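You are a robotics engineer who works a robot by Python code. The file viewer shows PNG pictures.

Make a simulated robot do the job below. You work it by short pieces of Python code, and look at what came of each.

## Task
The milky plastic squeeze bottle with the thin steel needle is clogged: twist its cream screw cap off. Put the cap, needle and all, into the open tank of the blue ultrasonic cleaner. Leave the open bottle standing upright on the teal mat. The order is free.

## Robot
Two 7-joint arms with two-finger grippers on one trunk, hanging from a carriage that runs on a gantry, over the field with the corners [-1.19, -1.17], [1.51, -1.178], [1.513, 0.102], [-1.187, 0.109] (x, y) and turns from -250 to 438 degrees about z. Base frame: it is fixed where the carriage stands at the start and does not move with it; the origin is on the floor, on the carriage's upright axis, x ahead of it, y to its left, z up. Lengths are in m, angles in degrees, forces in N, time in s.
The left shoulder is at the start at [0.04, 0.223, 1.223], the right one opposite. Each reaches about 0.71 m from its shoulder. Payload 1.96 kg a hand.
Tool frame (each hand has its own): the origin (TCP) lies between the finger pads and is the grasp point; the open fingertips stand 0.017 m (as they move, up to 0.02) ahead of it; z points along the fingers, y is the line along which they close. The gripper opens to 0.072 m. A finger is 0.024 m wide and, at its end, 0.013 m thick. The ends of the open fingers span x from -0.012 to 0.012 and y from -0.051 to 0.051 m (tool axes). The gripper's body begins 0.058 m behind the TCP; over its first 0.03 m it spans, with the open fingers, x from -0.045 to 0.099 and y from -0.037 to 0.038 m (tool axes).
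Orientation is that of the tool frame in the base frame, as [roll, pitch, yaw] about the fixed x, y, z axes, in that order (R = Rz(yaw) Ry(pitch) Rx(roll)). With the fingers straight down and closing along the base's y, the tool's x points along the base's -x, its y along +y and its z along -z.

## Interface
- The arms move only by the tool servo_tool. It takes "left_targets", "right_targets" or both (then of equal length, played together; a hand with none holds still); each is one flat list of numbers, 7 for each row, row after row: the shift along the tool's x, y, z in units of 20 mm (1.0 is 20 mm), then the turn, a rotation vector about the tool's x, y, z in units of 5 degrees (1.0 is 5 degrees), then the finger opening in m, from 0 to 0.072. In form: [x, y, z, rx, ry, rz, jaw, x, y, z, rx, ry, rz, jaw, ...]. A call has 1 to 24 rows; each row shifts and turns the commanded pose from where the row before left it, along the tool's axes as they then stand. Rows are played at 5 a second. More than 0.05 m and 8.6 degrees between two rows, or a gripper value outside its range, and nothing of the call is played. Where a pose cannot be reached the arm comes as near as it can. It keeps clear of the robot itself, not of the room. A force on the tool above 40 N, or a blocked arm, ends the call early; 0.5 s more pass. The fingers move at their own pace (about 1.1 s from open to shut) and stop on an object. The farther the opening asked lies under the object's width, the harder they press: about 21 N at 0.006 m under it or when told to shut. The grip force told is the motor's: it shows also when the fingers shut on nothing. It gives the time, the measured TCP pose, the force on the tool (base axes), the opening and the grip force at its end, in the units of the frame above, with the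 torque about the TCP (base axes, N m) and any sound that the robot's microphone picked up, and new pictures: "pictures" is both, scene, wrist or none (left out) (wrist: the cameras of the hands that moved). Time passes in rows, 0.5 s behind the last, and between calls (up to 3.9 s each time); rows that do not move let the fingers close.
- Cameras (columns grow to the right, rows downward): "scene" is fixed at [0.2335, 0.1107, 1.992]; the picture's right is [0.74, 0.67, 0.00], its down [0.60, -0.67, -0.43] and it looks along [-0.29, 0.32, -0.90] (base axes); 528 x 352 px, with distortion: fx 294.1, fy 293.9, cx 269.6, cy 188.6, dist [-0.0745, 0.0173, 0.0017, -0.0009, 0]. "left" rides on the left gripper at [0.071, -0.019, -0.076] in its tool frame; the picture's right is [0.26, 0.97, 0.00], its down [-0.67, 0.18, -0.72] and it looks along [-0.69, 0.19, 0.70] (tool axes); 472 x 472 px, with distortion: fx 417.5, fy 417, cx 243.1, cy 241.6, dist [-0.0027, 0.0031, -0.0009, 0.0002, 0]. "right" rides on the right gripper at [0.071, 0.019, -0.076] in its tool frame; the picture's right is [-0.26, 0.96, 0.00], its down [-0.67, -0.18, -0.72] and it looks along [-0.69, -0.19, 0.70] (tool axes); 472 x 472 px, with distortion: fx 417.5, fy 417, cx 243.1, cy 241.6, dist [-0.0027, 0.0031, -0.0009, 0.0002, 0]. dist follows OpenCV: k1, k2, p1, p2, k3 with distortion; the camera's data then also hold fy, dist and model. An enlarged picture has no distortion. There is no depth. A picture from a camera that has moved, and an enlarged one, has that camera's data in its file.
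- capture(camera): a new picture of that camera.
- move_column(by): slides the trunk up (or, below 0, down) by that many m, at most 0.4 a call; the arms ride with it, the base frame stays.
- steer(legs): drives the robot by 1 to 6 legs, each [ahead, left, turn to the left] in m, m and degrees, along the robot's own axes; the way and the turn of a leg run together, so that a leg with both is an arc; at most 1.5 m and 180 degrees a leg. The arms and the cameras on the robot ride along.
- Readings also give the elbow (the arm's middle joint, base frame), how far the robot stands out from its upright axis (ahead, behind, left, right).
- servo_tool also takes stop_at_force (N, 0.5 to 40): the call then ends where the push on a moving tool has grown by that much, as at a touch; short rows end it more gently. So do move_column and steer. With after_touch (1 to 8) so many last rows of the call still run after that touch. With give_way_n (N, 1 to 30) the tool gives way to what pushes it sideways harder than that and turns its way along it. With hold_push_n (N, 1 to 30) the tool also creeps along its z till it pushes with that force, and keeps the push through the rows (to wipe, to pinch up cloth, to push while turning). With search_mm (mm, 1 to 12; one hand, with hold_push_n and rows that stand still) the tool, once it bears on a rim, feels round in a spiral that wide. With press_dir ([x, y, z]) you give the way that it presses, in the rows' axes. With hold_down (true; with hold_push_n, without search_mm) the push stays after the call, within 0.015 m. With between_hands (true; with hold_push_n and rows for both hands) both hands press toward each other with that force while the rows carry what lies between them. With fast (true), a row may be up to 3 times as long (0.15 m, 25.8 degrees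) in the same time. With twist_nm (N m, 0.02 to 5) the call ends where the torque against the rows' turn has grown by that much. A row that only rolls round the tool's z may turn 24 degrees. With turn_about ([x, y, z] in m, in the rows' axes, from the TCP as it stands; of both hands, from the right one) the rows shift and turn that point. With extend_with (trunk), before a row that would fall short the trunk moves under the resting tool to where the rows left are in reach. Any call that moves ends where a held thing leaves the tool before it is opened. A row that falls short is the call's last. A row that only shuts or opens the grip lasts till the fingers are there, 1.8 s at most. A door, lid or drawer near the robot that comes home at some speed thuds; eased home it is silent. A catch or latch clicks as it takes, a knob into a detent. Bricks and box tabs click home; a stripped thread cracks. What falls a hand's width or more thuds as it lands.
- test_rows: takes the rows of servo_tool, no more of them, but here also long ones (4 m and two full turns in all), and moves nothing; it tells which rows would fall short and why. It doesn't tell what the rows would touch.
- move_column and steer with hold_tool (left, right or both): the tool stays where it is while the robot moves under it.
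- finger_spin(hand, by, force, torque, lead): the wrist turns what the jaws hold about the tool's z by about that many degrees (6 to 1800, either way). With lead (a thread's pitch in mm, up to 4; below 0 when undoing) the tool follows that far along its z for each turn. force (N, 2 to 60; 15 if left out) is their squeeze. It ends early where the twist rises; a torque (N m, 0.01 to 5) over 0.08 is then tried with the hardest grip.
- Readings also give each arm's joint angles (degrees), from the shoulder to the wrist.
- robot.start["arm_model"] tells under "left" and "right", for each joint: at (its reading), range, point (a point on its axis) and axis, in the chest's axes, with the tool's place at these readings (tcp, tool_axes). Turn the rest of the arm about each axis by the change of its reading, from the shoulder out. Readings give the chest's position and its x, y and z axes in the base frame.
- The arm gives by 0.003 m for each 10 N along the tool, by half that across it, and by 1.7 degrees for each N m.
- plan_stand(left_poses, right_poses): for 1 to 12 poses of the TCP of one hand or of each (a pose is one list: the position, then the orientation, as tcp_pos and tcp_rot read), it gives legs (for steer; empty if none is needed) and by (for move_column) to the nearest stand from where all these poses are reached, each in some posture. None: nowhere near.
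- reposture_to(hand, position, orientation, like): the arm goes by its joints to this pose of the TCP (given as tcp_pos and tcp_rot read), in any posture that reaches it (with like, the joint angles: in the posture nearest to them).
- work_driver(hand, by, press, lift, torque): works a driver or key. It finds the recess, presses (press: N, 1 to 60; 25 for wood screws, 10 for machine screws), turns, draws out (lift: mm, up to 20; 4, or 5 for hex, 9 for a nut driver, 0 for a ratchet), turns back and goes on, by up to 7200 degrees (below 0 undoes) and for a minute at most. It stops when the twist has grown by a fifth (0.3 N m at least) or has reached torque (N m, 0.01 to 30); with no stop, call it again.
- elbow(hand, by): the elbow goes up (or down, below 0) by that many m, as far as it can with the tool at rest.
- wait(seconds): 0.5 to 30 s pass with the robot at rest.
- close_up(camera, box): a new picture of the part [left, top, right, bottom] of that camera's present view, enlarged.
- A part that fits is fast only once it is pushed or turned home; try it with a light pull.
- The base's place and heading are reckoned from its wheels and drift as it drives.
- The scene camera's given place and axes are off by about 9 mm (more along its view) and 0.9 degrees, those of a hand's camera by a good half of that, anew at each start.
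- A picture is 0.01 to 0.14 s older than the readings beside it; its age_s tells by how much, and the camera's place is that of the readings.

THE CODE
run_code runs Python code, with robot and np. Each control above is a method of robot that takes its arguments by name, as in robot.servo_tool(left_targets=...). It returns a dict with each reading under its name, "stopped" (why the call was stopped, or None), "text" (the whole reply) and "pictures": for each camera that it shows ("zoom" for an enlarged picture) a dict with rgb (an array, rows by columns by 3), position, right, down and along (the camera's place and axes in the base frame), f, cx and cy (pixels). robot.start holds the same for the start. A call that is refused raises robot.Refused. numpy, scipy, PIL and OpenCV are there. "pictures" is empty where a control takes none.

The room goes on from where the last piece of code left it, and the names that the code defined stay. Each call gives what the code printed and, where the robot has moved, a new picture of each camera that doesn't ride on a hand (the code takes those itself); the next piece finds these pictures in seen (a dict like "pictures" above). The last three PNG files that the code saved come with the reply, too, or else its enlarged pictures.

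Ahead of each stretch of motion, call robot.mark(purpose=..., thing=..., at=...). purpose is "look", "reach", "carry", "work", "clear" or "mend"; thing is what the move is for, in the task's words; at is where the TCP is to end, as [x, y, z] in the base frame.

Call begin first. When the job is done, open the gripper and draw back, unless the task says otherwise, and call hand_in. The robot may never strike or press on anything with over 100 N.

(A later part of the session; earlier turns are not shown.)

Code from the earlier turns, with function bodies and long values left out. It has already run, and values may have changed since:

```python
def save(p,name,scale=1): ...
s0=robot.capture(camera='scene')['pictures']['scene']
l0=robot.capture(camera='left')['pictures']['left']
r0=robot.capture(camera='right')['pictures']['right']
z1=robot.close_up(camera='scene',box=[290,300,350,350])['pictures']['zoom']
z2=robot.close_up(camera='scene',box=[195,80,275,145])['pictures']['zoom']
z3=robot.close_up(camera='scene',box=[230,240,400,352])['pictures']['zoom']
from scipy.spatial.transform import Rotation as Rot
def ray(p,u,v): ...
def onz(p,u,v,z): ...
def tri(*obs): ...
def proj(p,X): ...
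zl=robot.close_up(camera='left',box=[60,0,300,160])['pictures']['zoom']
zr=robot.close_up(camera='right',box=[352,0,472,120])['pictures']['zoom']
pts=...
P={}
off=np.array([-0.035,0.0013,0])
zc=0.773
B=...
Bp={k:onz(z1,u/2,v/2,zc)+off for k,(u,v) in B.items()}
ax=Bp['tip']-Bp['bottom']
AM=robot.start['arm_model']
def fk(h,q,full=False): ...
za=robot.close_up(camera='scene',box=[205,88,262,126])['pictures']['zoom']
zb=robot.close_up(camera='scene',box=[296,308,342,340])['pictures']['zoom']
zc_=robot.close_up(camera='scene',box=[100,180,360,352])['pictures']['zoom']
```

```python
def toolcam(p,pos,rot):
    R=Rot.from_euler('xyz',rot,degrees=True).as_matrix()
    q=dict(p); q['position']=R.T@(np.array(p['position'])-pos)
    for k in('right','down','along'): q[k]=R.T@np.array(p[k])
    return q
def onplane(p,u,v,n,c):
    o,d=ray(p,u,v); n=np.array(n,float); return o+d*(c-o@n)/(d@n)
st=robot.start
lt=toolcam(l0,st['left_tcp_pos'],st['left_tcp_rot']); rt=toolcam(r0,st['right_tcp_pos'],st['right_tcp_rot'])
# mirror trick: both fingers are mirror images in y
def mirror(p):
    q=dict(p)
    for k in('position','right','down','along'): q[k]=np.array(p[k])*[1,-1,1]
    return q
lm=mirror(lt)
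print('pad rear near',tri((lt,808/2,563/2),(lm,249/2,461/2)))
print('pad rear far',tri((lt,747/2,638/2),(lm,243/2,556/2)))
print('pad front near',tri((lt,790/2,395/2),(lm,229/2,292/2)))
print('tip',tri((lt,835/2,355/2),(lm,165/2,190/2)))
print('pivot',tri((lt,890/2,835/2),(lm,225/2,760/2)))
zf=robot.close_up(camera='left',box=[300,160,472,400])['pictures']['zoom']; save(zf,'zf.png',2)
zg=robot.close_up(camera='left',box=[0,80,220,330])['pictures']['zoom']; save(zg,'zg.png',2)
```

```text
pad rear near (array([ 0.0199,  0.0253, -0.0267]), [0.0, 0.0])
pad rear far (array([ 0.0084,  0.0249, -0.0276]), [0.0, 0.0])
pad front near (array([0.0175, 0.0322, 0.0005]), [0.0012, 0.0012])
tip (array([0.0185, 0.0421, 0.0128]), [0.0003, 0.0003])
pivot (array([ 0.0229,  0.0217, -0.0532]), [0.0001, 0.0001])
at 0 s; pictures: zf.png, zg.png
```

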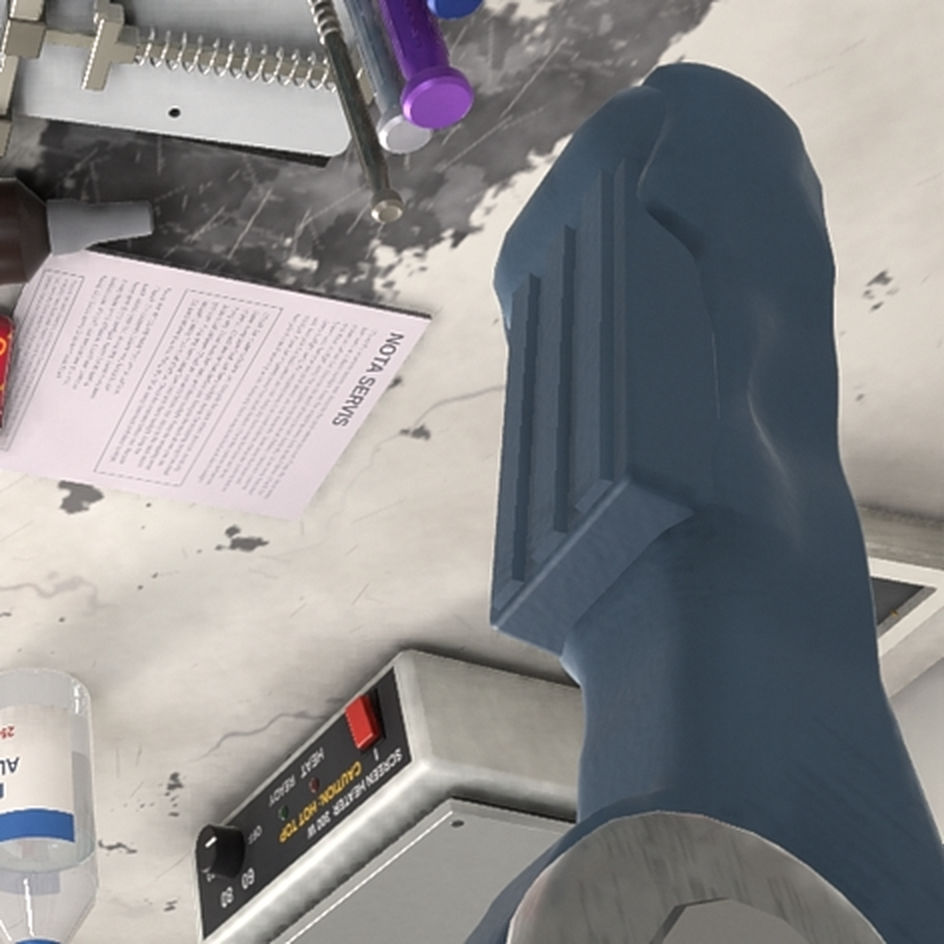

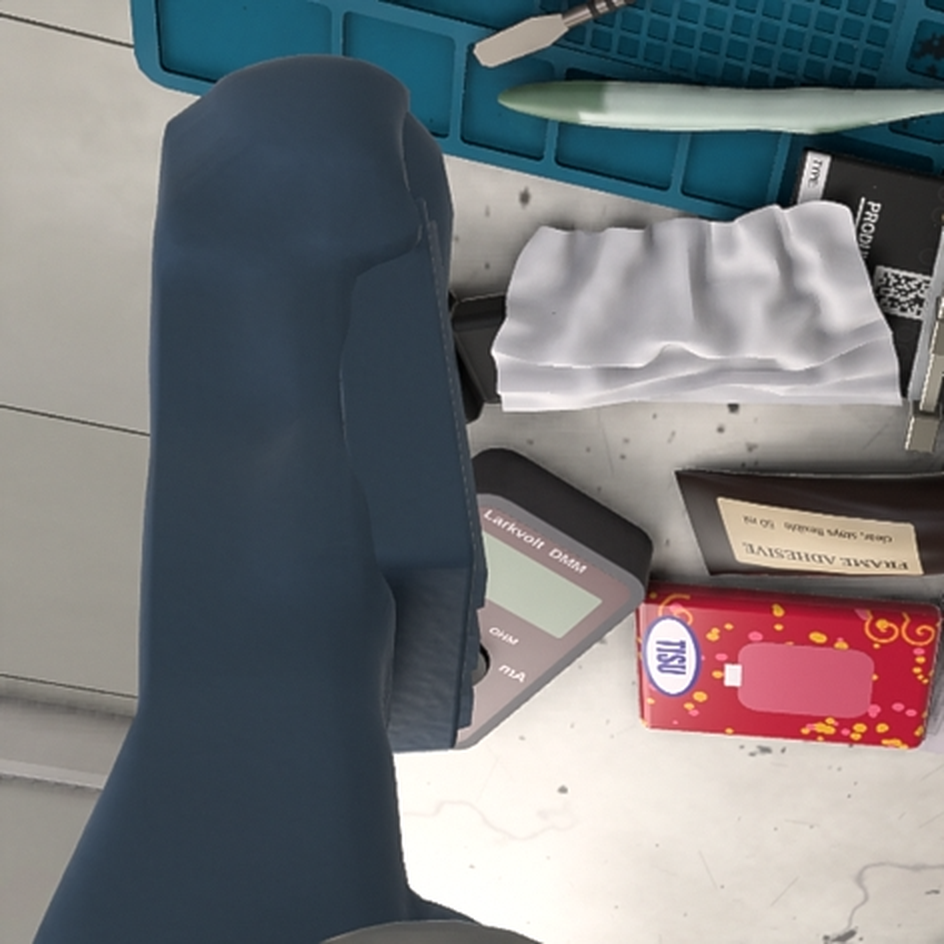

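```python
from scipy.optimize import least_squares
def Rz(a): return Rot.from_euler('z',a,degrees=True).as_matrix()
def frame(z,x):
    z=np.array(z,float);z/=np.linalg.norm(z);x=np.array(x,float);x=x-z*(x@z);x/=np.linalg.norm(x)
    return np.column_stack([x,np.cross(z,x),z])
def eul(R): return Rot.from_matrix(R).as_euler('xyz',degrees=True)
def hd(a): return np.array([np.cos(np.radians(a)),np.sin(np.radians(a)),0])
UP=np.array([0,0,1.])
def rod(a,t):
    K=np.array([[0,-a[2],a[1]],[a[2],0,-a[0]],[-a[1],a[0],0]]);return np.eye(3)+np.sin(t)*K+(1-np.cos(t))*K@K
MM={h:dict(ax=[np.array(a)/np.linalg.norm(a) for a in AM[h]['axis']],pt=[np.array(p) for p in AM[h]['point']],at=np.array(AM[h]['at']),rg=np.array(AM[h]['range']),tcp=np.array(AM[h]['tcp']),T=np.array(AM[h]['tool_axes']).T) for h in AM}
def fkJ(h,q):
    m=MM[h];R=np.eye(3);t=np.zeros(3);pts=[];axs=[]
    for i in range(7):
        a=m['ax'][i];p=m['pt'][i];pts.append(R@p+t);axs.append(R@a)
        Ri=rod(a,np.radians(q[i]-m['at'][i]));t=R@(p-Ri@p)+t;R=R@Ri
    P_=R@m['tcp']+t;axs=np.array(axs);pts=np.array(pts)
    return P_,R@m['T'],np.vstack([np.cross(axs,P_-pts).T,axs.T*0.2]),pts
def ik(h,p,R,q0,it=25,k=0.05):
    q=np.array(q0,float);rg=MM[h]['rg'];mid=rg.mean(1);hw=(rg[:,1]-rg[:,0])/2
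    for i in range(it):
        P_,R_,J,pts=fkJ(h,q)
        e=np.r_[p-P_,0.2*Rot.from_matrix(R@R_.T).as_rotvec()]
        Jp=J.T@np.linalg.inv(J@J.T+1e-5*np.eye(6))
        u=(q-mid)/hw
        dq=Jp@e+(np.eye(7)-Jp@J)@(-k*u**7*(i<it-3))*3
        dq*=min(1,0.3/np.abs(dq).max())
        q=np.clip(q+np.degrees(dq),rg[:,0],rg[:,1])
    P_,R_,J,pts=fkJ(h,q)
    return q,np.linalg.norm(np.r_[p-P_,0.2*Rot.from_matrix(R@R_.T).as_rotvec()]),pts
def tochest(S,p,R):
    Z=Rz(S[2]).T;return Z@(p-np.array([S[0],S[1],S[3]])),Z@R
def slerp(R0,R1,s): return R0@Rot.from_rotvec(s*Rot.from_matrix(R0.T@R1).as_rotvec()).as_matrix()
def follow(h,q,poses,n=6):
    out=[];p0,R0=fkJ(h,q)[:2];rg=MM[h]['rg']
    for p,R in poses:
        me=0;mm=999
        for s in np.linspace(0,1,n+1)[1:]:
            q,e,pts=ik(h,p0+(p-p0)*s,slerp(R0,R,s),q,it=9);me=max(me,e)
        mm=np.minimum(q-rg[:,0],rg[:,1]-q).min()
        out.append((q.copy(),me,mm,pts));p0,R0=p,R
    return out
a=hd(-164.6); bottom=np.array([0.396,0.259,0.774])
th=np.radians(8)
Rpick=frame(-UP*np.cos(th)-a*np.sin(th),a); ppick=bottom+0.045*a-0.009*Rpick[:,2]
def hold(spot,yaw,h=0.045):
    R=frame(hd(yaw)*np.cos(th)-UP*np.sin(th),UP);return np.array([spot[0],spot[1],0.755+h])-0.009*R[:,2],R
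spot=(0.295,0.2)
for S in [(0.1,0.1,0,1.05),(0.05,0.1,0,1.0),(0.1,0.05,20,1.05),(0.1,0.0,30,1.05),(0.1,0.05,20,1.15),(0.15,0.0,45,1.1),(0.3,-0.1,90,1.1),(0.05,0.05,30,1.1)]:
  print('S',S)
  for yaw in (90,125):
    ph,Rh=hold(spot,yaw)
    o=follow('right',MM['right']['at'],[tochest(S,ppick,Rpick),tochest(S,ph+[0,0,0.05],Rh),tochest(S,ph,Rh)])
    for x in ([o[0],o[2]] if yaw==90 else [o[2]]): print('  R',yaw,x[0].round(),round(x[1],3),round(x[2]),'elb',Rz(S[2])@x[3][3]+[S[0],S[1],S[3]])
  Rc=frame(-UP,hd(110))
  o=follow('left',MM['left']['at'],[tochest(S,np.array([0.28,0.42,1.0]),Rc),tochest(S,np.array([*spot,0.95]),Rc),tochest(S,np.array([*spot,0.848]),Rc)])
  for x in o: print('  L',x[0].round(),round(x[1],3),round(x[2]),'elb',Rz(S[2])@x[3][3]+[S[0],S[1],S[3]])
```

```text
S (0.1, 0.1, 0, 1.05)
  R 90 [107. -23.  70.  82.  64. -10.  11.] 0.075 0 elb [0.3621 0.0031 1.1094]
  R 90 [ 42.  35.  82. 122.  -2.   3.  38.] 0.0 22 elb [ 0.2909 -0.25    0.8776]
  R 125 [ 57.  23.  87.  99.  28. -35.  41.] 0.0 45 elb [ 0.3509 -0.197   0.9132]
  L [ 170.  -23.  -64.  144.  -38.  -56. -104.] 0.036 0 elb [0.1951 0.2439 1.2938]
  L [170.  16.  52. 144.  21. -41. -32.] 0.103 0 elb [0.2014 0.3749 1.2994]
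  L [132.  15.  65. 144.  50. -12. -31.] 0.036 0 elb [0.3409 0.3644 1.213 ]
S (0.05, 0.1, 0, 1.0)
  R 90 [119. -23.  67.  76.  58. -24.   6.] 0.062 0 elb [0.2968 0.0026 1.101 ]
  R 90 [ 54.  35.  86. 123.   3.   2.  52.] 0.0 21 elb [ 0.2747 -0.2512  0.8656]
  R 125 [ 66.  22.  91.  96.  30. -42.  48.] 0.0 45 elb [ 0.3198 -0.194   0.896 ]
  L [170. -23. -62. 129. -53. -63. -83.] 0.026 0 elb [0.1462 0.2434 1.2434]
  L [170. -11.  18. 134. -28. -56. -31.] 0.148 0 elb [0.1601 0.2637 1.2455]
  L [142.  20.  61. 138.  48. -27. -44.] 0.054 6 elb [0.256 0.388 1.192]
S (0.1, 0.05, 20, 1.05)
  R 90 [110. -23.  63.  84.  60. -14.  25.] 0.02 0 elb [0.3785 0.047  1.1168]
  R 90 [ 41.  37.  73. 126. -27.  15.  31.] 0.0 18 elb [ 0.392  -0.2264  0.8756]
  R 125 [ 57.  35.  81. 110.   9. -22.  47.] 0.0 34 elb [ 0.4352 -0.2017  0.9216]
  L [170. -20. -36. 125. -37. -52. -94.] 0.003 0 elb [0.1483 0.2261 1.2927]
  L [165.  11.  52. 135.  25. -41. -57.] 0.1 5 elb [0.1322 0.3277 1.2963]
  L [132.  10.  61. 137.  47. -15. -58.] 0.0 7 elb [0.2448 0.3632 1.214 ]
S (0.1, 0.0, 30, 1.05)
  R 90 [109. -23.  59.  76.  59. -18.  28.] 0.016 0 elb [0.3768 0.0456 1.1121]
  R 90 [ 41.  33.  72. 123. -37.  21.  29.] 0.0 21 elb [ 0.431  -0.2026  0.8668]
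  R 125 [ 56.  36.  81. 110.   2. -16.  50.] 0.0 34 elb [ 0.4726 -0.1947  0.9201]
  L [163. -10. -24. 109. -29. -56. -96.] 0.0 7 elb [0.1275 0.2328 1.2896]
  L [167.   4.  41. 129.  16. -43. -71.] 0.038 3 elb [0.0935 0.2524 1.2993]
  L [135.   9.  53. 130.  42. -19. -76.] 0.0 14 elb [0.1853 0.3255 1.2225]
S (0.1, 0.05, 20, 1.15)
  R 90 [ 86. -23.  58.  68.  63.   1.  13.] 0.038 0 elb [0.3866 0.0488 1.1181]
  R 90 [ 27.  32.  79. 103. -25.  -3.  29.] 0.0 41 elb [ 0.3494 -0.2194  0.9382]
  R 125 [ 43.  28.  85.  88.  15. -33.  31.] 0.0 51 elb [ 0.3999 -0.18    0.9688]
  L [ 160.   -9.  -24.  133.  -18.  -31. -101.] 0.0 10 elb [0.1768 0.2841 1.385 ]
  L [150.  -3.  44. 137.  19. -17. -55.] 0.0 7 elb [0.2102 0.2909 1.365 ]
  L [117.  -2.  45. 129.  39.   3. -62.] 0.0 15 elb [0.2968 0.3284 1.2509]
S (0.15, 0.0, 45, 1.1)
  R 90 [104. -18.  55.  91.  57.  -7.  47.] 0.0 5 elb [0.4326 0.1108 1.1414]
  R 90 [ 19.  31.  73. 117. -57.  13.  12.] 0.0 27 elb [ 0.4648 -0.1575  0.8737]
  R 125 [ 50.  41.  65. 114. -23.  -7.  40.] 0.0 30 elb [ 0.5532 -0.129   0.9537]
  L [ 157.   -8.   -6.  108.  -15.  -49. -106.] 0.0 13 elb [0.1334 0.2495 1.3279]
  L [153.   1.  54. 130.  26. -31. -78.] 0.0 14 elb [0.129  0.2665 1.3246]
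  L [124.  -2.  56. 126.  43.  -9. -83.] 0.0 18 elb [0.202  0.3218 1.2316]
S (0.3, -0.1, 90, 1.1)
  R 90 [106.  -6.  49.  95.  55. -11.  83.] 0.0 17 elb [0.4763 0.1925 1.1528]
  R 90 [ 69. -10.  41. 106.   2. 115. 140.] 0.06 0 elb [0.458  0.1681 0.9883]
  R 125 [ 20.  32.  79. 115. -60.  16.  16.] 0.0 24 elb [0.6379 0.0159 0.8771]
  L [ 115.  -19.    6.   31.  -19.  -82. -121.] 0.0 4 elb [0.166  0.1733 1.1798]
  L [ 153.  -12.   43.  113.   12.  -39. -125.] 0.006 11 elb [0.1497 0.0705 1.3154]
  L [ 126.  -10.   49.  110.   35.  -20. -134.] 0.0 13 elb [0.1431 0.1554 1.234 ]
S (0.05, 0.05, 30, 1.1)
  R 90 [104. -15.  51.  86.  51.  -9.  26.] 0.0 8 elb [0.3629 0.0742 1.1444]
  R 90 [ 44.  43.  65. 116. -40.   5.  37.] 0.0 28 elb [ 0.3927 -0.1943  0.9422]
  R 125 [ 57.  43.  73. 101.  -4. -31.  47.] 0.0 43 elb [ 0.4223 -0.1745  0.9783]
  L [158.  -7.  -4. 110. -13. -48. -92.] 0.0 12 elb [0.0935 0.2966 1.3304]
  L [149.  -6.  51. 116.  26. -36. -68.] 0.0 17 elb [0.126  0.295  1.3105]
  L [122.  -6.  54. 112.  43. -17. -75.] 0.0 17 elb [0.1947 0.3316 1.2222]
at 0 s; pictures: none, as the robot has not moved
```

```python
res=[]
for S in [(0.08,0.04,40,1.222),(0.08,0.06,40,1.222),(0.06,0.08,35,1.222),(0.1,0.06,50,1.222),(0.08,0.09,45,1.222),(0.08,0.06,40,1.12),(0.06,0.08,35,1.12),(0.06,0.08,35,1.05)]:
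  print('S',S)
  ph,Rh=hold(spot,110)
  o=follow('right',MM['right']['at'],[tochest(S,ppick,Rpick),tochest(S,ph+[0,0,0.05],Rh),tochest(S,ph,Rh)])
  for x in [o[0],o[2]]: print('  R',x[0].round(),round(x[1],3),round(x[2]),'elb',Rz(S[2])@x[3][3]+[S[0],S[1],S[3]])
  Rc=frame(-UP,hd(110))
  o=follow('left',MM['left']['at'],[tochest(S,np.array([0.18,0.42,1.0]),Rc),tochest(S,np.array([*spot,0.95]),Rc),tochest(S,np.array([*spot,0.848]),Rc)])
  for x in o: print('  L',x[0].round(),round(x[1],3),round(x[2]),'elb',Rz(S[2])@x[3][3]+[S[0],S[1],S[3]])
print(robot.plan_stand(left_poses=[[*spot,0.848,*eul(Rc)],[*spot,0.95,*eul(Rc)]],right_poses=[[*ppick,*eul(Rpick)],[*ph,*eul(Rh)]]))
```

```text
S (0.08, 0.04, 40, 1.222)
  R [ 83. -14.  42.  75.  47.   3.  28.] 0.0 9 elb [0.3902 0.1127 1.1696]
  R [ 32.  35.  68.  82. -37. -24.  44.] 0.0 47 elb [ 0.4215 -0.1329  1.0225]
  L [ 146.   -4.   -4.  128.   -6.  -18. -109.] 0.0 16 elb [0.1061 0.3326 1.4225]
  L [123. -15.  51. 111.  36. -15. -78.] 0.0 8 elb [0.1899 0.3067 1.3413]
  L [ 92. -12.  54.  95.  53.   2. -94.] 0.0 11 elb [0.2078 0.3404 1.2128]
S (0.08, 0.06, 40, 1.222)
  R [ 84. -11.  41.  82.  46.   6.  30.] 0.0 12 elb [0.4008 0.127  1.1752]
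  R [ 32.  37.  64.  83. -40. -24.  44.] 0.0 44 elb [ 0.4251 -0.1221  1.0272]
  L [ 148.   -4.    0.  131.   -3.  -17. -107.] 0.0 13 elb [0.1032 0.3477 1.4267]
  L [121. -17.  55. 110.  40. -15. -76.] 0.0 6 elb [0.1955 0.3204 1.3342]
  L [ 89. -14.  57.  94.  57.   3. -93.] 0.0 9 elb [0.2114 0.3503 1.2028]
S (0.06, 0.08, 35, 1.222)
  R [ 84. -11.  40.  81.  45.   6.  24.] 0.0 12 elb [0.386  0.1184 1.176 ]
  R [ 34.  38.  67.  81. -34. -30.  44.] 0.0 50 elb [ 0.3947 -0.1309  1.033 ]
  L [ 149.   -3.    1.  134.   -2.  -14. -102.] 0.0 10 elb [0.1033 0.3631 1.4306]
  L [120. -17.  55. 107.  40. -16. -73.] 0.0 6 elb [0.1995 0.3281 1.3309]
  L [ 89. -14.  57.  91.  57.   2. -90.] 0.0 9 elb [0.2169 0.3547 1.2011]
S (0.1, 0.06, 50, 1.222)
  R [86. -6. 38. 93. 44. 12. 43.] 0.0 17 elb [0.4279 0.1709 1.1839]
  R [ 27.  40.  60.  87. -54. -19.  43.] 0.0 30 elb [ 0.4641 -0.0838  1.0231]
  L [ 146.   -5.    9.  125.    1.  -20. -110.] 0.0 18 elb [0.0859 0.3449 1.42  ]
  L [118. -21.  61. 106.  46. -15. -84.] 0.0 2 elb [0.1812 0.3239 1.3192]
  L [  84.  -18.   61.   90.   63.    5. -102.] 0.0 5 elb [0.1884 0.3474 1.1856]
S (0.08, 0.09, 45, 1.222)
  R [87. -4. 37. 95. 43. 13. 38.] 0.0 19 elb [0.4222 0.1681 1.1867]
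  R [ 30.  43.  58.  86. -52. -24.  45.] 0.0 32 elb [ 0.4417 -0.0879  1.0339]
  L [ 147.   -4.   13.  130.    3.  -17. -103.] 0.0 14 elb [0.0843 0.372  1.426 ]
  L [116. -23.  63. 103.  49. -16. -80.] 0.0 0 elb [0.1892 0.3389 1.3106]
  L [ 82. -21.  63.  85.  65.   5. -98.] 0.0 2 elb [0.1961 0.3569 1.1783]
S (0.08, 0.06, 40, 1.12)
  R [104.  -8.  48. 101.  49.  -1.  40.] 0.0 15 elb [0.4109 0.1201 1.1648]
  R [ 50.  50.  54. 114. -37. -11.  40.] 0.0 30 elb [ 0.4731 -0.1413  0.9881]
  L [ 169.   -8.   -4.  131.  -11.  -38. -105.] 0.0 1 elb [0.0493 0.2789 1.3679]
  L [143. -11.  61. 114.  33. -32. -72.] 0.0 12 elb [0.1391 0.3054 1.3118]
  L [114. -13.  61. 108.  51. -12. -80.] 0.0 10 elb [0.1983 0.3431 1.2087]
S (0.06, 0.08, 35, 1.12)
  R [104.  -8.  47. 100.  48.  -1.  34.] 0.0 15 elb [0.3957 0.1101 1.1653]
  R [ 53.  51.  56. 111. -31. -16.  43.] 0.0 33 elb [ 0.4392 -0.1561  0.9976]
  L [ 170.   -8.   -3.  134.  -11.  -37. -100.] 0.009 0 elb [0.0448 0.2972 1.3693]
  L [142. -12.  60. 112.  33. -33. -68.] 0.005 11 elb [0.1445 0.318  1.3081]
  L [113. -13.  61. 106.  51. -13. -77.] 0.0 10 elb [0.2041 0.3497 1.2059]
S (0.06, 0.08, 35, 1.05)
  R [117.  -4.  53. 107.  50.  -9.  37.] 0.0 19 elb [0.391  0.0913 1.1521]
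  R [ 65.  59.  53. 127. -26.  -9.  44.] 0.0 17 elb [ 0.4503 -0.1767  0.9698]
  L [170. -23. -20. 128. -40. -52. -93.] 0.05 0 elb [0.0743 0.248  1.2852]
  L [152.  -7.  63. 110.  32. -46. -68.] 0.077 16 elb [0.1035 0.3132 1.2708]
  L [128. -10.  66. 110.  49. -25. -74.] 0.0 13 elb [0.1749 0.346  1.1947]
{'stopped': None, 'text': 'legs: [[0.15, -0.15, 0.0], [0.0, 0.0, 60.0]]\nby: -0.2', 'legs': [[0.15, -0.15, 0.0], [0.0, 0.0, 60.0]], 'by': -0.2, 'pictures': {}}
at 0 s; pictures: scene
```

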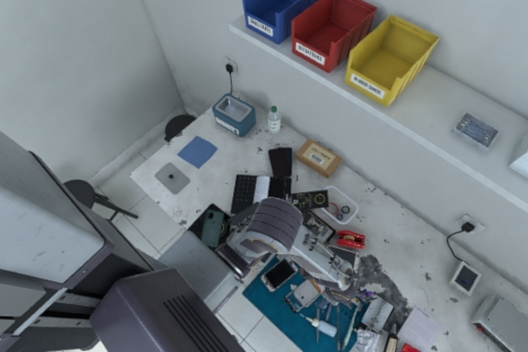

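```python
last=robot.start
def pose(h,r=None):
    r=r or last
    return np.array(r[h+'_tcp_pos']),Rot.from_euler('xyz',r[h+'_tcp_rot'],degrees=True).as_matrix()
def rows(p0,R0,seq):
    out=[]
    for p,R,j in seq:
        out+=[*(R0.T@(p-p0)/0.02),*(np.degrees(Rot.from_matrix(R0.T@R).as_rotvec())/5),j];p0,R0=p,R
    return [float(v) for v in out]
def emu(S,p,R):
    p_,R_=tochest(S,np.array(p,float),R);return p_+[0,0,1.222],R_,0.05
def trial(S,yaw=110,lh=110):
    ph,Rh=hold(spot,yaw);Rc=frame(-UP,hd(lh));Rw=frame(-UP,hd(130))
    w=[0.17,0.38,1.0]
    Rr=[(ppick+[0,0,0.08],Rpick),(ppick,Rpick),(ppick+[0,0,0.05],Rpick),(ph+[0,0,0.04],Rh),(ph,Rh),(ph,Rh),(ph,Rh),(ph,Rh),(ph,Rh),(ph,Rh)]
    Ll=[(w,Rw)]*5+[([*spot,0.94],Rc),([*spot,0.848],Rc),([*spot,0.848],Rz(90)@Rc),([*spot,0.848],Rz(-45)@Rc),([*spot,0.95],Rc)]
    t=robot.test_rows(left_targets=rows(*pose('left'),[emu(S,*x) for x in Ll]),right_targets=rows(*pose('right'),[emu(S,*x) for x in Rr]))
    print(S,t['text'],'\n')
for S in [(0.08,0.04,40,1.222),(0.08,0.0,50,1.222),(0.08,0.02,45,1.12),(0.1,-0.05,50,1.1),(0.15,-0.15,60,1.02)]: trial(S)
```

```text
(0.08, 0.04, 40, 1.222) every row is in reach 

(0.08, 0.0, 50, 1.222) every row is in reach 

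(0.08, 0.02, 45, 1.12) every row is in reach 

(0.1, -0.05, 50, 1.1) every row is in reach 

(0.15, -0.15, 60, 1.02) left hand would fall short: row 6 (row 6: the arm would meet the robot's body; short by 0.068 m and 6.0 degrees; another posture of the arm reaches the last pose; with extend_with the robot looks for a place from which the rows are in reach)
at 0 s; pictures: scene
```

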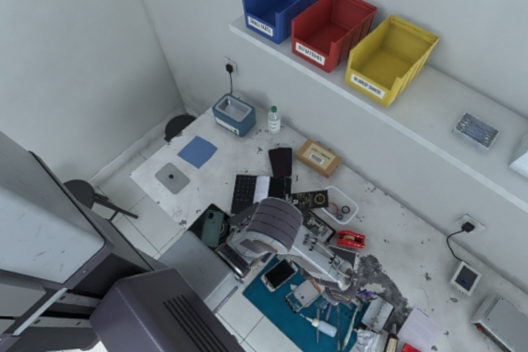

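```python
trial((0.075,0.03,45,1.222))
def leg(x,y,hdg):
    x0,y0,h0=last['robot x, y, heading'];t=hdg-h0
    d=Rz(h0+t/2).T@np.array([x-x0,y-y0,0])/np.sinc(np.radians(t)/2/np.pi)
    return [float(d[0]),float(d[1]),float(t)]
PIC=[('left',l0,pose('left')),('right',r0,pose('right'))]
def snap(h,name=None):
    p=robot.capture(camera=h)['pictures'][h];PIC.append((h,p,pose(h)))
    if name: save(p,name,2)
    return p
L=leg(0.075,0.03,45);print(L)
robot.mark(purpose='reach',thing='squeeze bottle',at=[float(v) for v in ppick])
last=robot.steer(legs=[L]);print(last['text'])
l1=snap('left','l1.png');r1=snap('right','r1.png')
```

```text
(0.075, 0.03, 45, 1.222) every row is in reach 

[0.08070094756636324, -0.0019940301908772345, 45.0]
clock: 2.7
left_tcp_pos: [0.066, 0.4459, 1.092]
left_tcp_rot: [-179.9, 0.0, -135.2]
left_contact_force: [0.2, 0.1, -0.3]
left_wrist_torque: [0.0, 0.0, 0.0]
left_grip_width: 0.072
left_grip_force: 0.0
left_joint angles: [169.2, 4.5, -16.7, 133.1, 1.4, -35.2, -18.1]
left_elbow: [-0.0163, 0.2866, 1.4735]
right_tcp_pos: [0.2482, 0.2157, 1.1679]
right_tcp_rot: [180.0, 0.1, -135.2]
right_contact_force: [0.0, -0.7, 0.7]
right_wrist_torque: [0.01, 0.01, 0.02]
right_grip_width: 0.0722
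right_grip_force: 0.2
right_joint angles: [154.6, 1.6, 68.7, 111.7, 41.9, -52.2, 31.2]
right_elbow: [0.3345, 0.002, 1.4522]
trunk travel left (down, up): [-0.546, 0.294]
robot x, y, heading: [0.0709, 0.027, 45.1]
stands out: [0.333, 0.094, 0.354, 0.283]
chest position: [0.0754, 0.0296, 1.2225]
chest axes: [[0.709, 0.7052, 0.0001], [-0.7052, 0.709, 0.0001], [0.0, -0.0002, 1.0]]
at 3 s; pictures: scene, l1.png, r1.png
```

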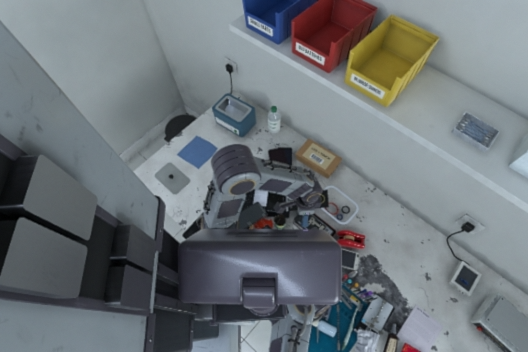

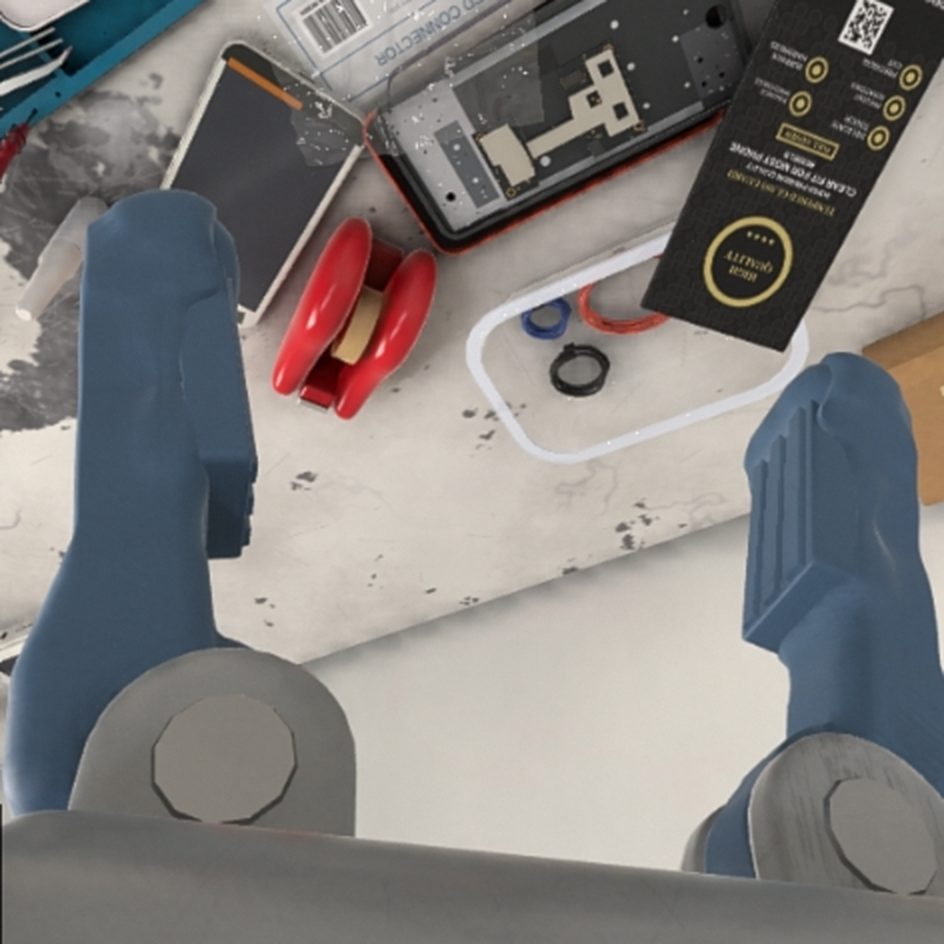

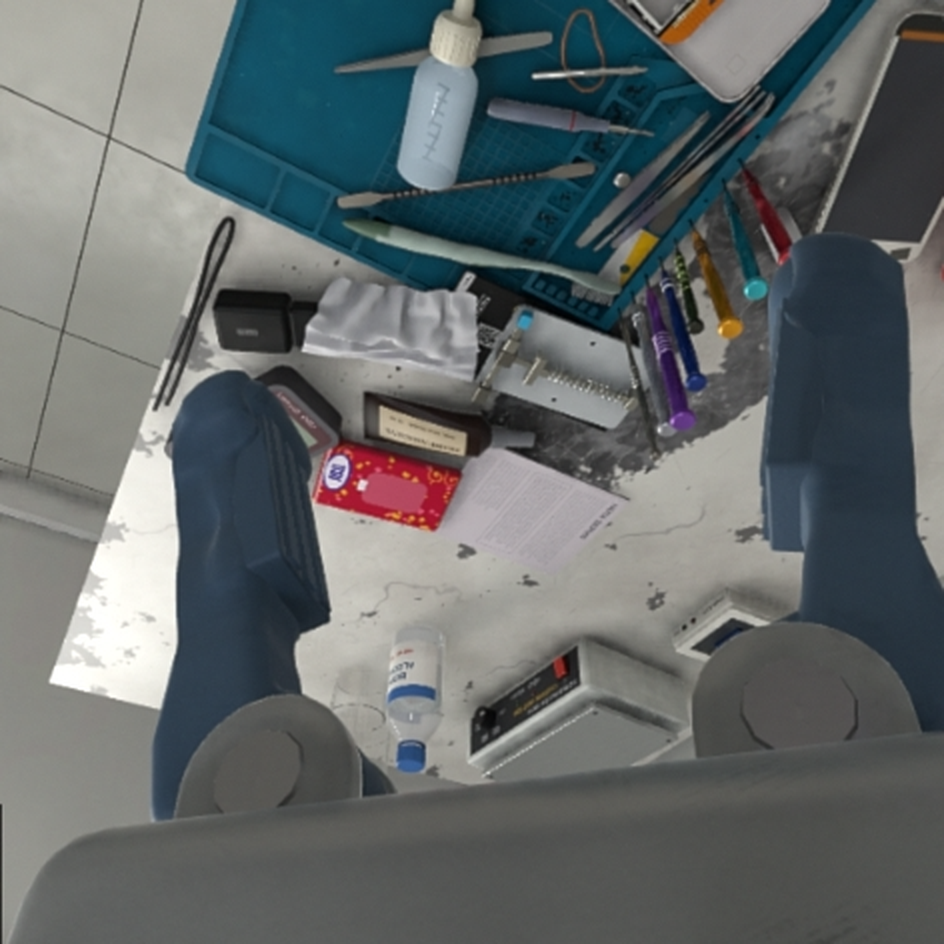

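```python
zr1=robot.close_up(camera='right',box=[160,0,290,125])['pictures']['zoom']; save(zr1,'zr1.png',2)
print('tweez',onz(r1,335/2,70/2,0.758),tri((r1,335/2,70/2),(zr,645/2,79/2)))
print('brush',onz(r1,342/2,225/2,0.761),tri((r1,342/2,225/2),(zr,895/2,585/2)))
print('cap',onz(r1,456/2,38/2,0.774),'bottom',onz(r1,428/2,170/2,0.774),'pen',onz(r1,488/2,108/2,0.76))
```

```text
tweez [0.3733 0.1933 0.758 ] (array([0.3813, 0.1936, 0.745 ]), [0.0028, 0.0028])
brush [0.4559 0.2323 0.761 ] (array([0.4663, 0.2339, 0.7463]), [0.0018, 0.0018])
cap [0.3213 0.2415 0.774 ] bottom [0.3918 0.2609 0.774 ] pen [0.3487 0.2764 0.76  ]
at 3 s; pictures: zr1.png
```

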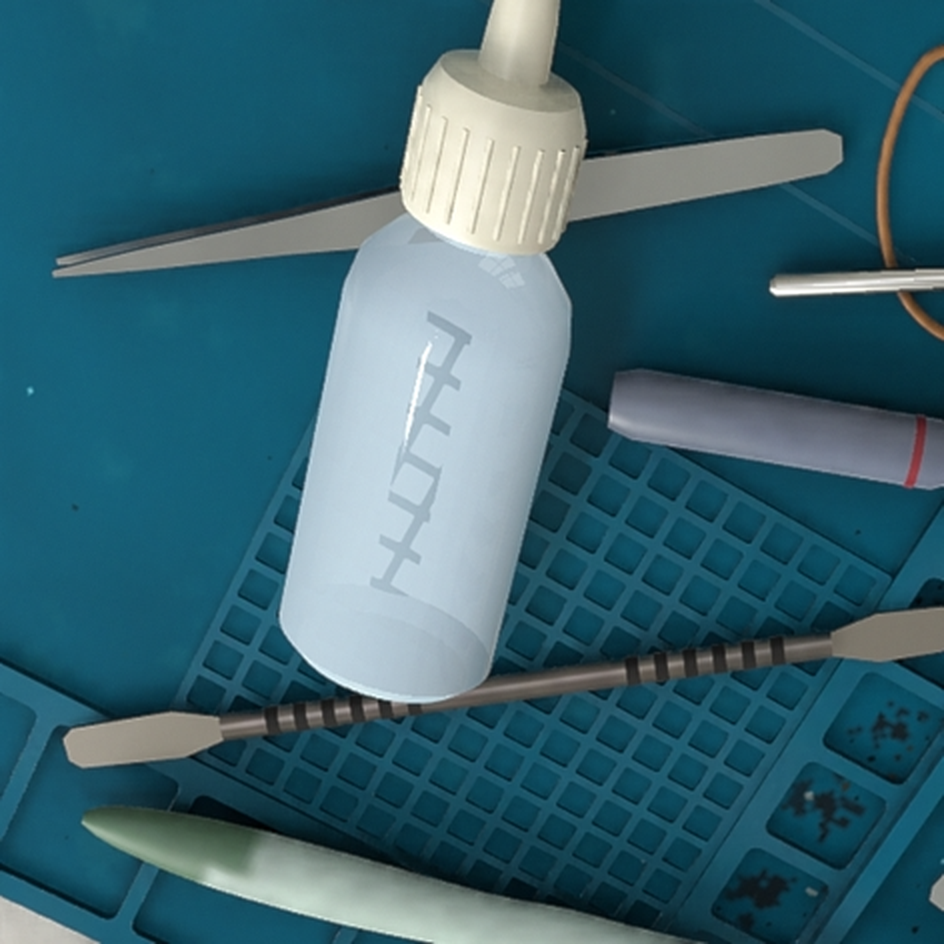

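```python
def bez(ctrl,s):
    c=[np.array(x,float) for x in ctrl]
    while len(c)>1: c=[c[i]*(1-s)+c[i+1]*s for i in range(len(c)-1)]
    return c[0]
def ease(n):
    t=np.linspace(0,1,n+1)[1:];return 0.35*t+0.65*(3*t**2-2*t**3)
def path(p0,R0,ctrl,R1,j0,j1,n,r0=0,r1=1):
    out=[]
    for s in ease(n):
        u=float(np.clip((s-r0)/(r1-r0),0,1))
        out.append((bez([p0]+list(ctrl),s),slerp(R0,R1,u),j1))
    return out
def brief(r):
    for k in r:
        if any(w in k for w in('tcp','force','torque','grip','joint','stopped','sound','clock','chest pos')): print(k,r[k])
def chk(rw):
    A=np.array(rw).reshape(-1,7);return len(A),round(np.linalg.norm(A[:,:3],axis=1).max()*0.02,3),round(np.linalg.norm(A[:,3:6],axis=1).max()*5,1)
def go(L=None,R=None,dry=False,**kw):
    global last
    args={}
    if L: args['left_targets']=rows(*pose('left'),L)
    if R: args['right_targets']=rows(*pose('right'),R)
    t=robot.test_rows(**args)['text'];print([chk(v) for v in args.values()],t)
    if dry: return
    if 'every row is in reach' not in t: raise RuntimeError('short')
    last=robot.servo_tool(**args,**kw);print('stopped:',last['stopped']);print(last['text'])
bottom=np.array([0.393,0.2605,0.774]);a=hd(-164.7)
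Rpick=frame(-UP*np.cos(th)-a*np.sin(th),a); ppick=bottom+0.045*a-0.009*Rpick[:,2]
pre=ppick+[0,0,0.065]
pr,Rr=pose('right');pl,Rl=pose('left')
robot.mark(purpose='reach',thing='squeeze bottle',at=[float(v) for v in ppick])
go(L=path(pl,Rl,[[0.22,0.40,0.98]],frame(-UP,hd(112)),0.072,0.04,18),R=path(pr,Rr,[pre+[0,0,0.1],pre],Rpick,0.072,0.056,18))
l2=snap('left','l2.png');r2=snap('right','r2.png')
```

```text
[(18, np.float64(0.014), np.float64(8.3)), (18, np.float64(0.027), np.float64(2.2))] every row is in reach
stopped: None
clock: 6.8
left_tcp_pos: [0.2194, 0.4013, 0.9804]
left_tcp_rot: [-179.8, 0.2, 112.1]
left_contact_force: [-0.5, 0.8, -0.7]
left_wrist_torque: [-0.02, -0.01, -0.04]
left_grip_width: 0.0399
left_grip_force: 0.0
left_joint angles: [137.7, -10.8, 4.1, 113.9, -5.7, -23.0, -100.2]
left_elbow: [0.1201, 0.3152, 1.3936]
right_tcp_pos: [0.3479, 0.2482, 0.8469]
right_tcp_rot: [179.9, 8.0, -164.7]
right_contact_force: [-0.6, -0.5, -0.1]
right_wrist_torque: [0.0, -0.02, 0.01]
right_grip_width: 0.0557
right_grip_force: 0.0
right_joint angles: [101.1, -13.1, 37.1, 91.6, 39.8, -3.7, 43.3]
right_elbow: [0.3828, 0.1301, 1.2491]
left joints allow a turn about the tool's z of: [70.0, -290.0]
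right joints allow a turn about the tool's z of: [150.0, -220.0]
trunk travel left (down, up): [-0.546, 0.294]
robot x, y, heading: [0.071, 0.0271, 45.2]
stands out: [0.408, 0.094, 0.282, 0.284]
chest position: [0.0746, 0.0292, 1.2229]
chest axes: [[0.7087, 0.7055, 0.0], [-0.7055, 0.7087, 0.0], [0.0, 0.0, 1.0]]
at 7 s; pictures: scene, l2.png, r2.png
```

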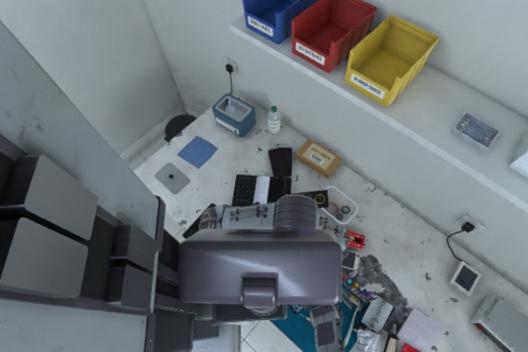

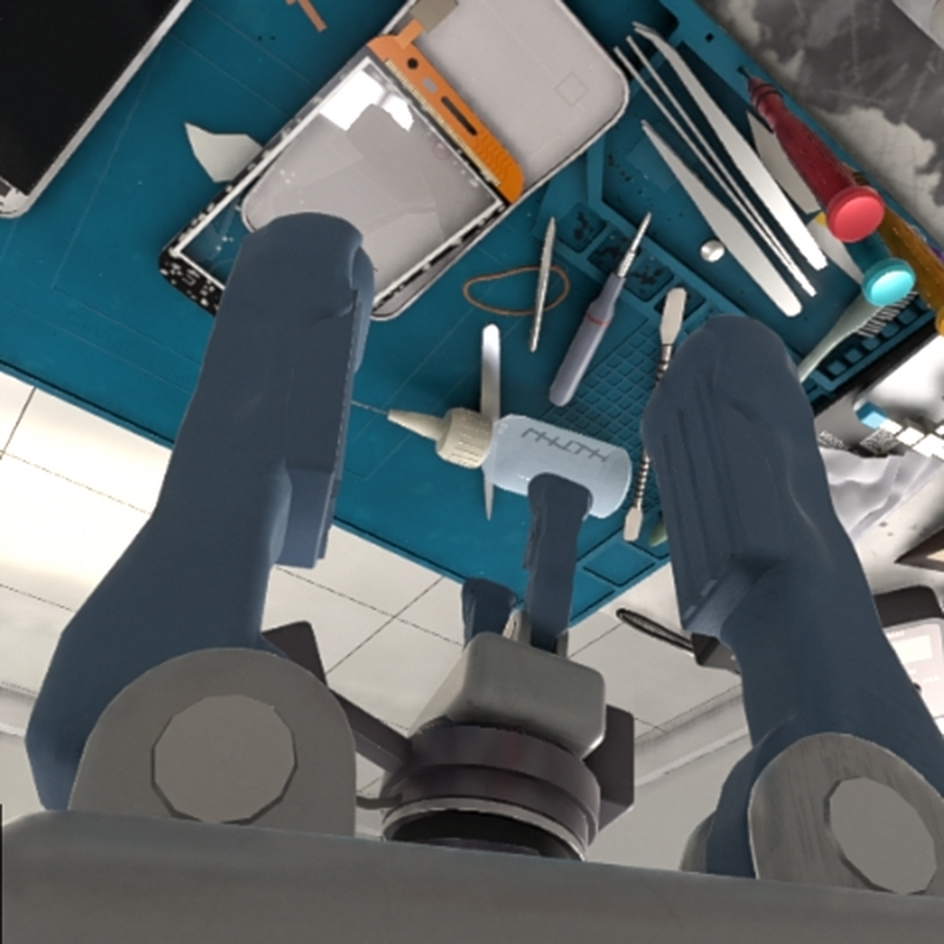

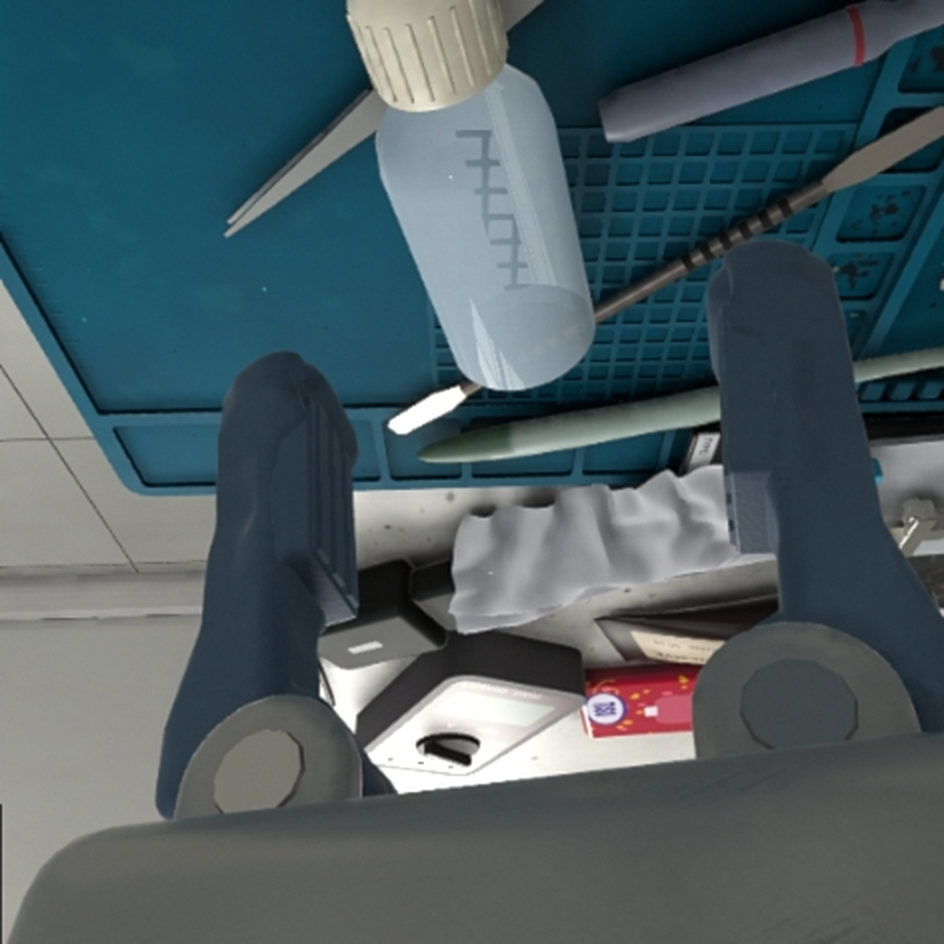

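```python
zl2=robot.close_up(camera='left',box=[170,125,350,305])['pictures']['zoom']; save(zl2,'zl2.png',2)
zr2=robot.close_up(camera='right',box=[100,0,340,240])['pictures']['zoom']; save(zr2,'zr2.png',2)
zl3=robot.close_up(camera='left',box=[120,225,330,435])['pictures']['zoom']; save(zl3,'zl3.png',2)
```

```text
at 7 s; pictures: zl2.png, zr2.png, zl3.png
```

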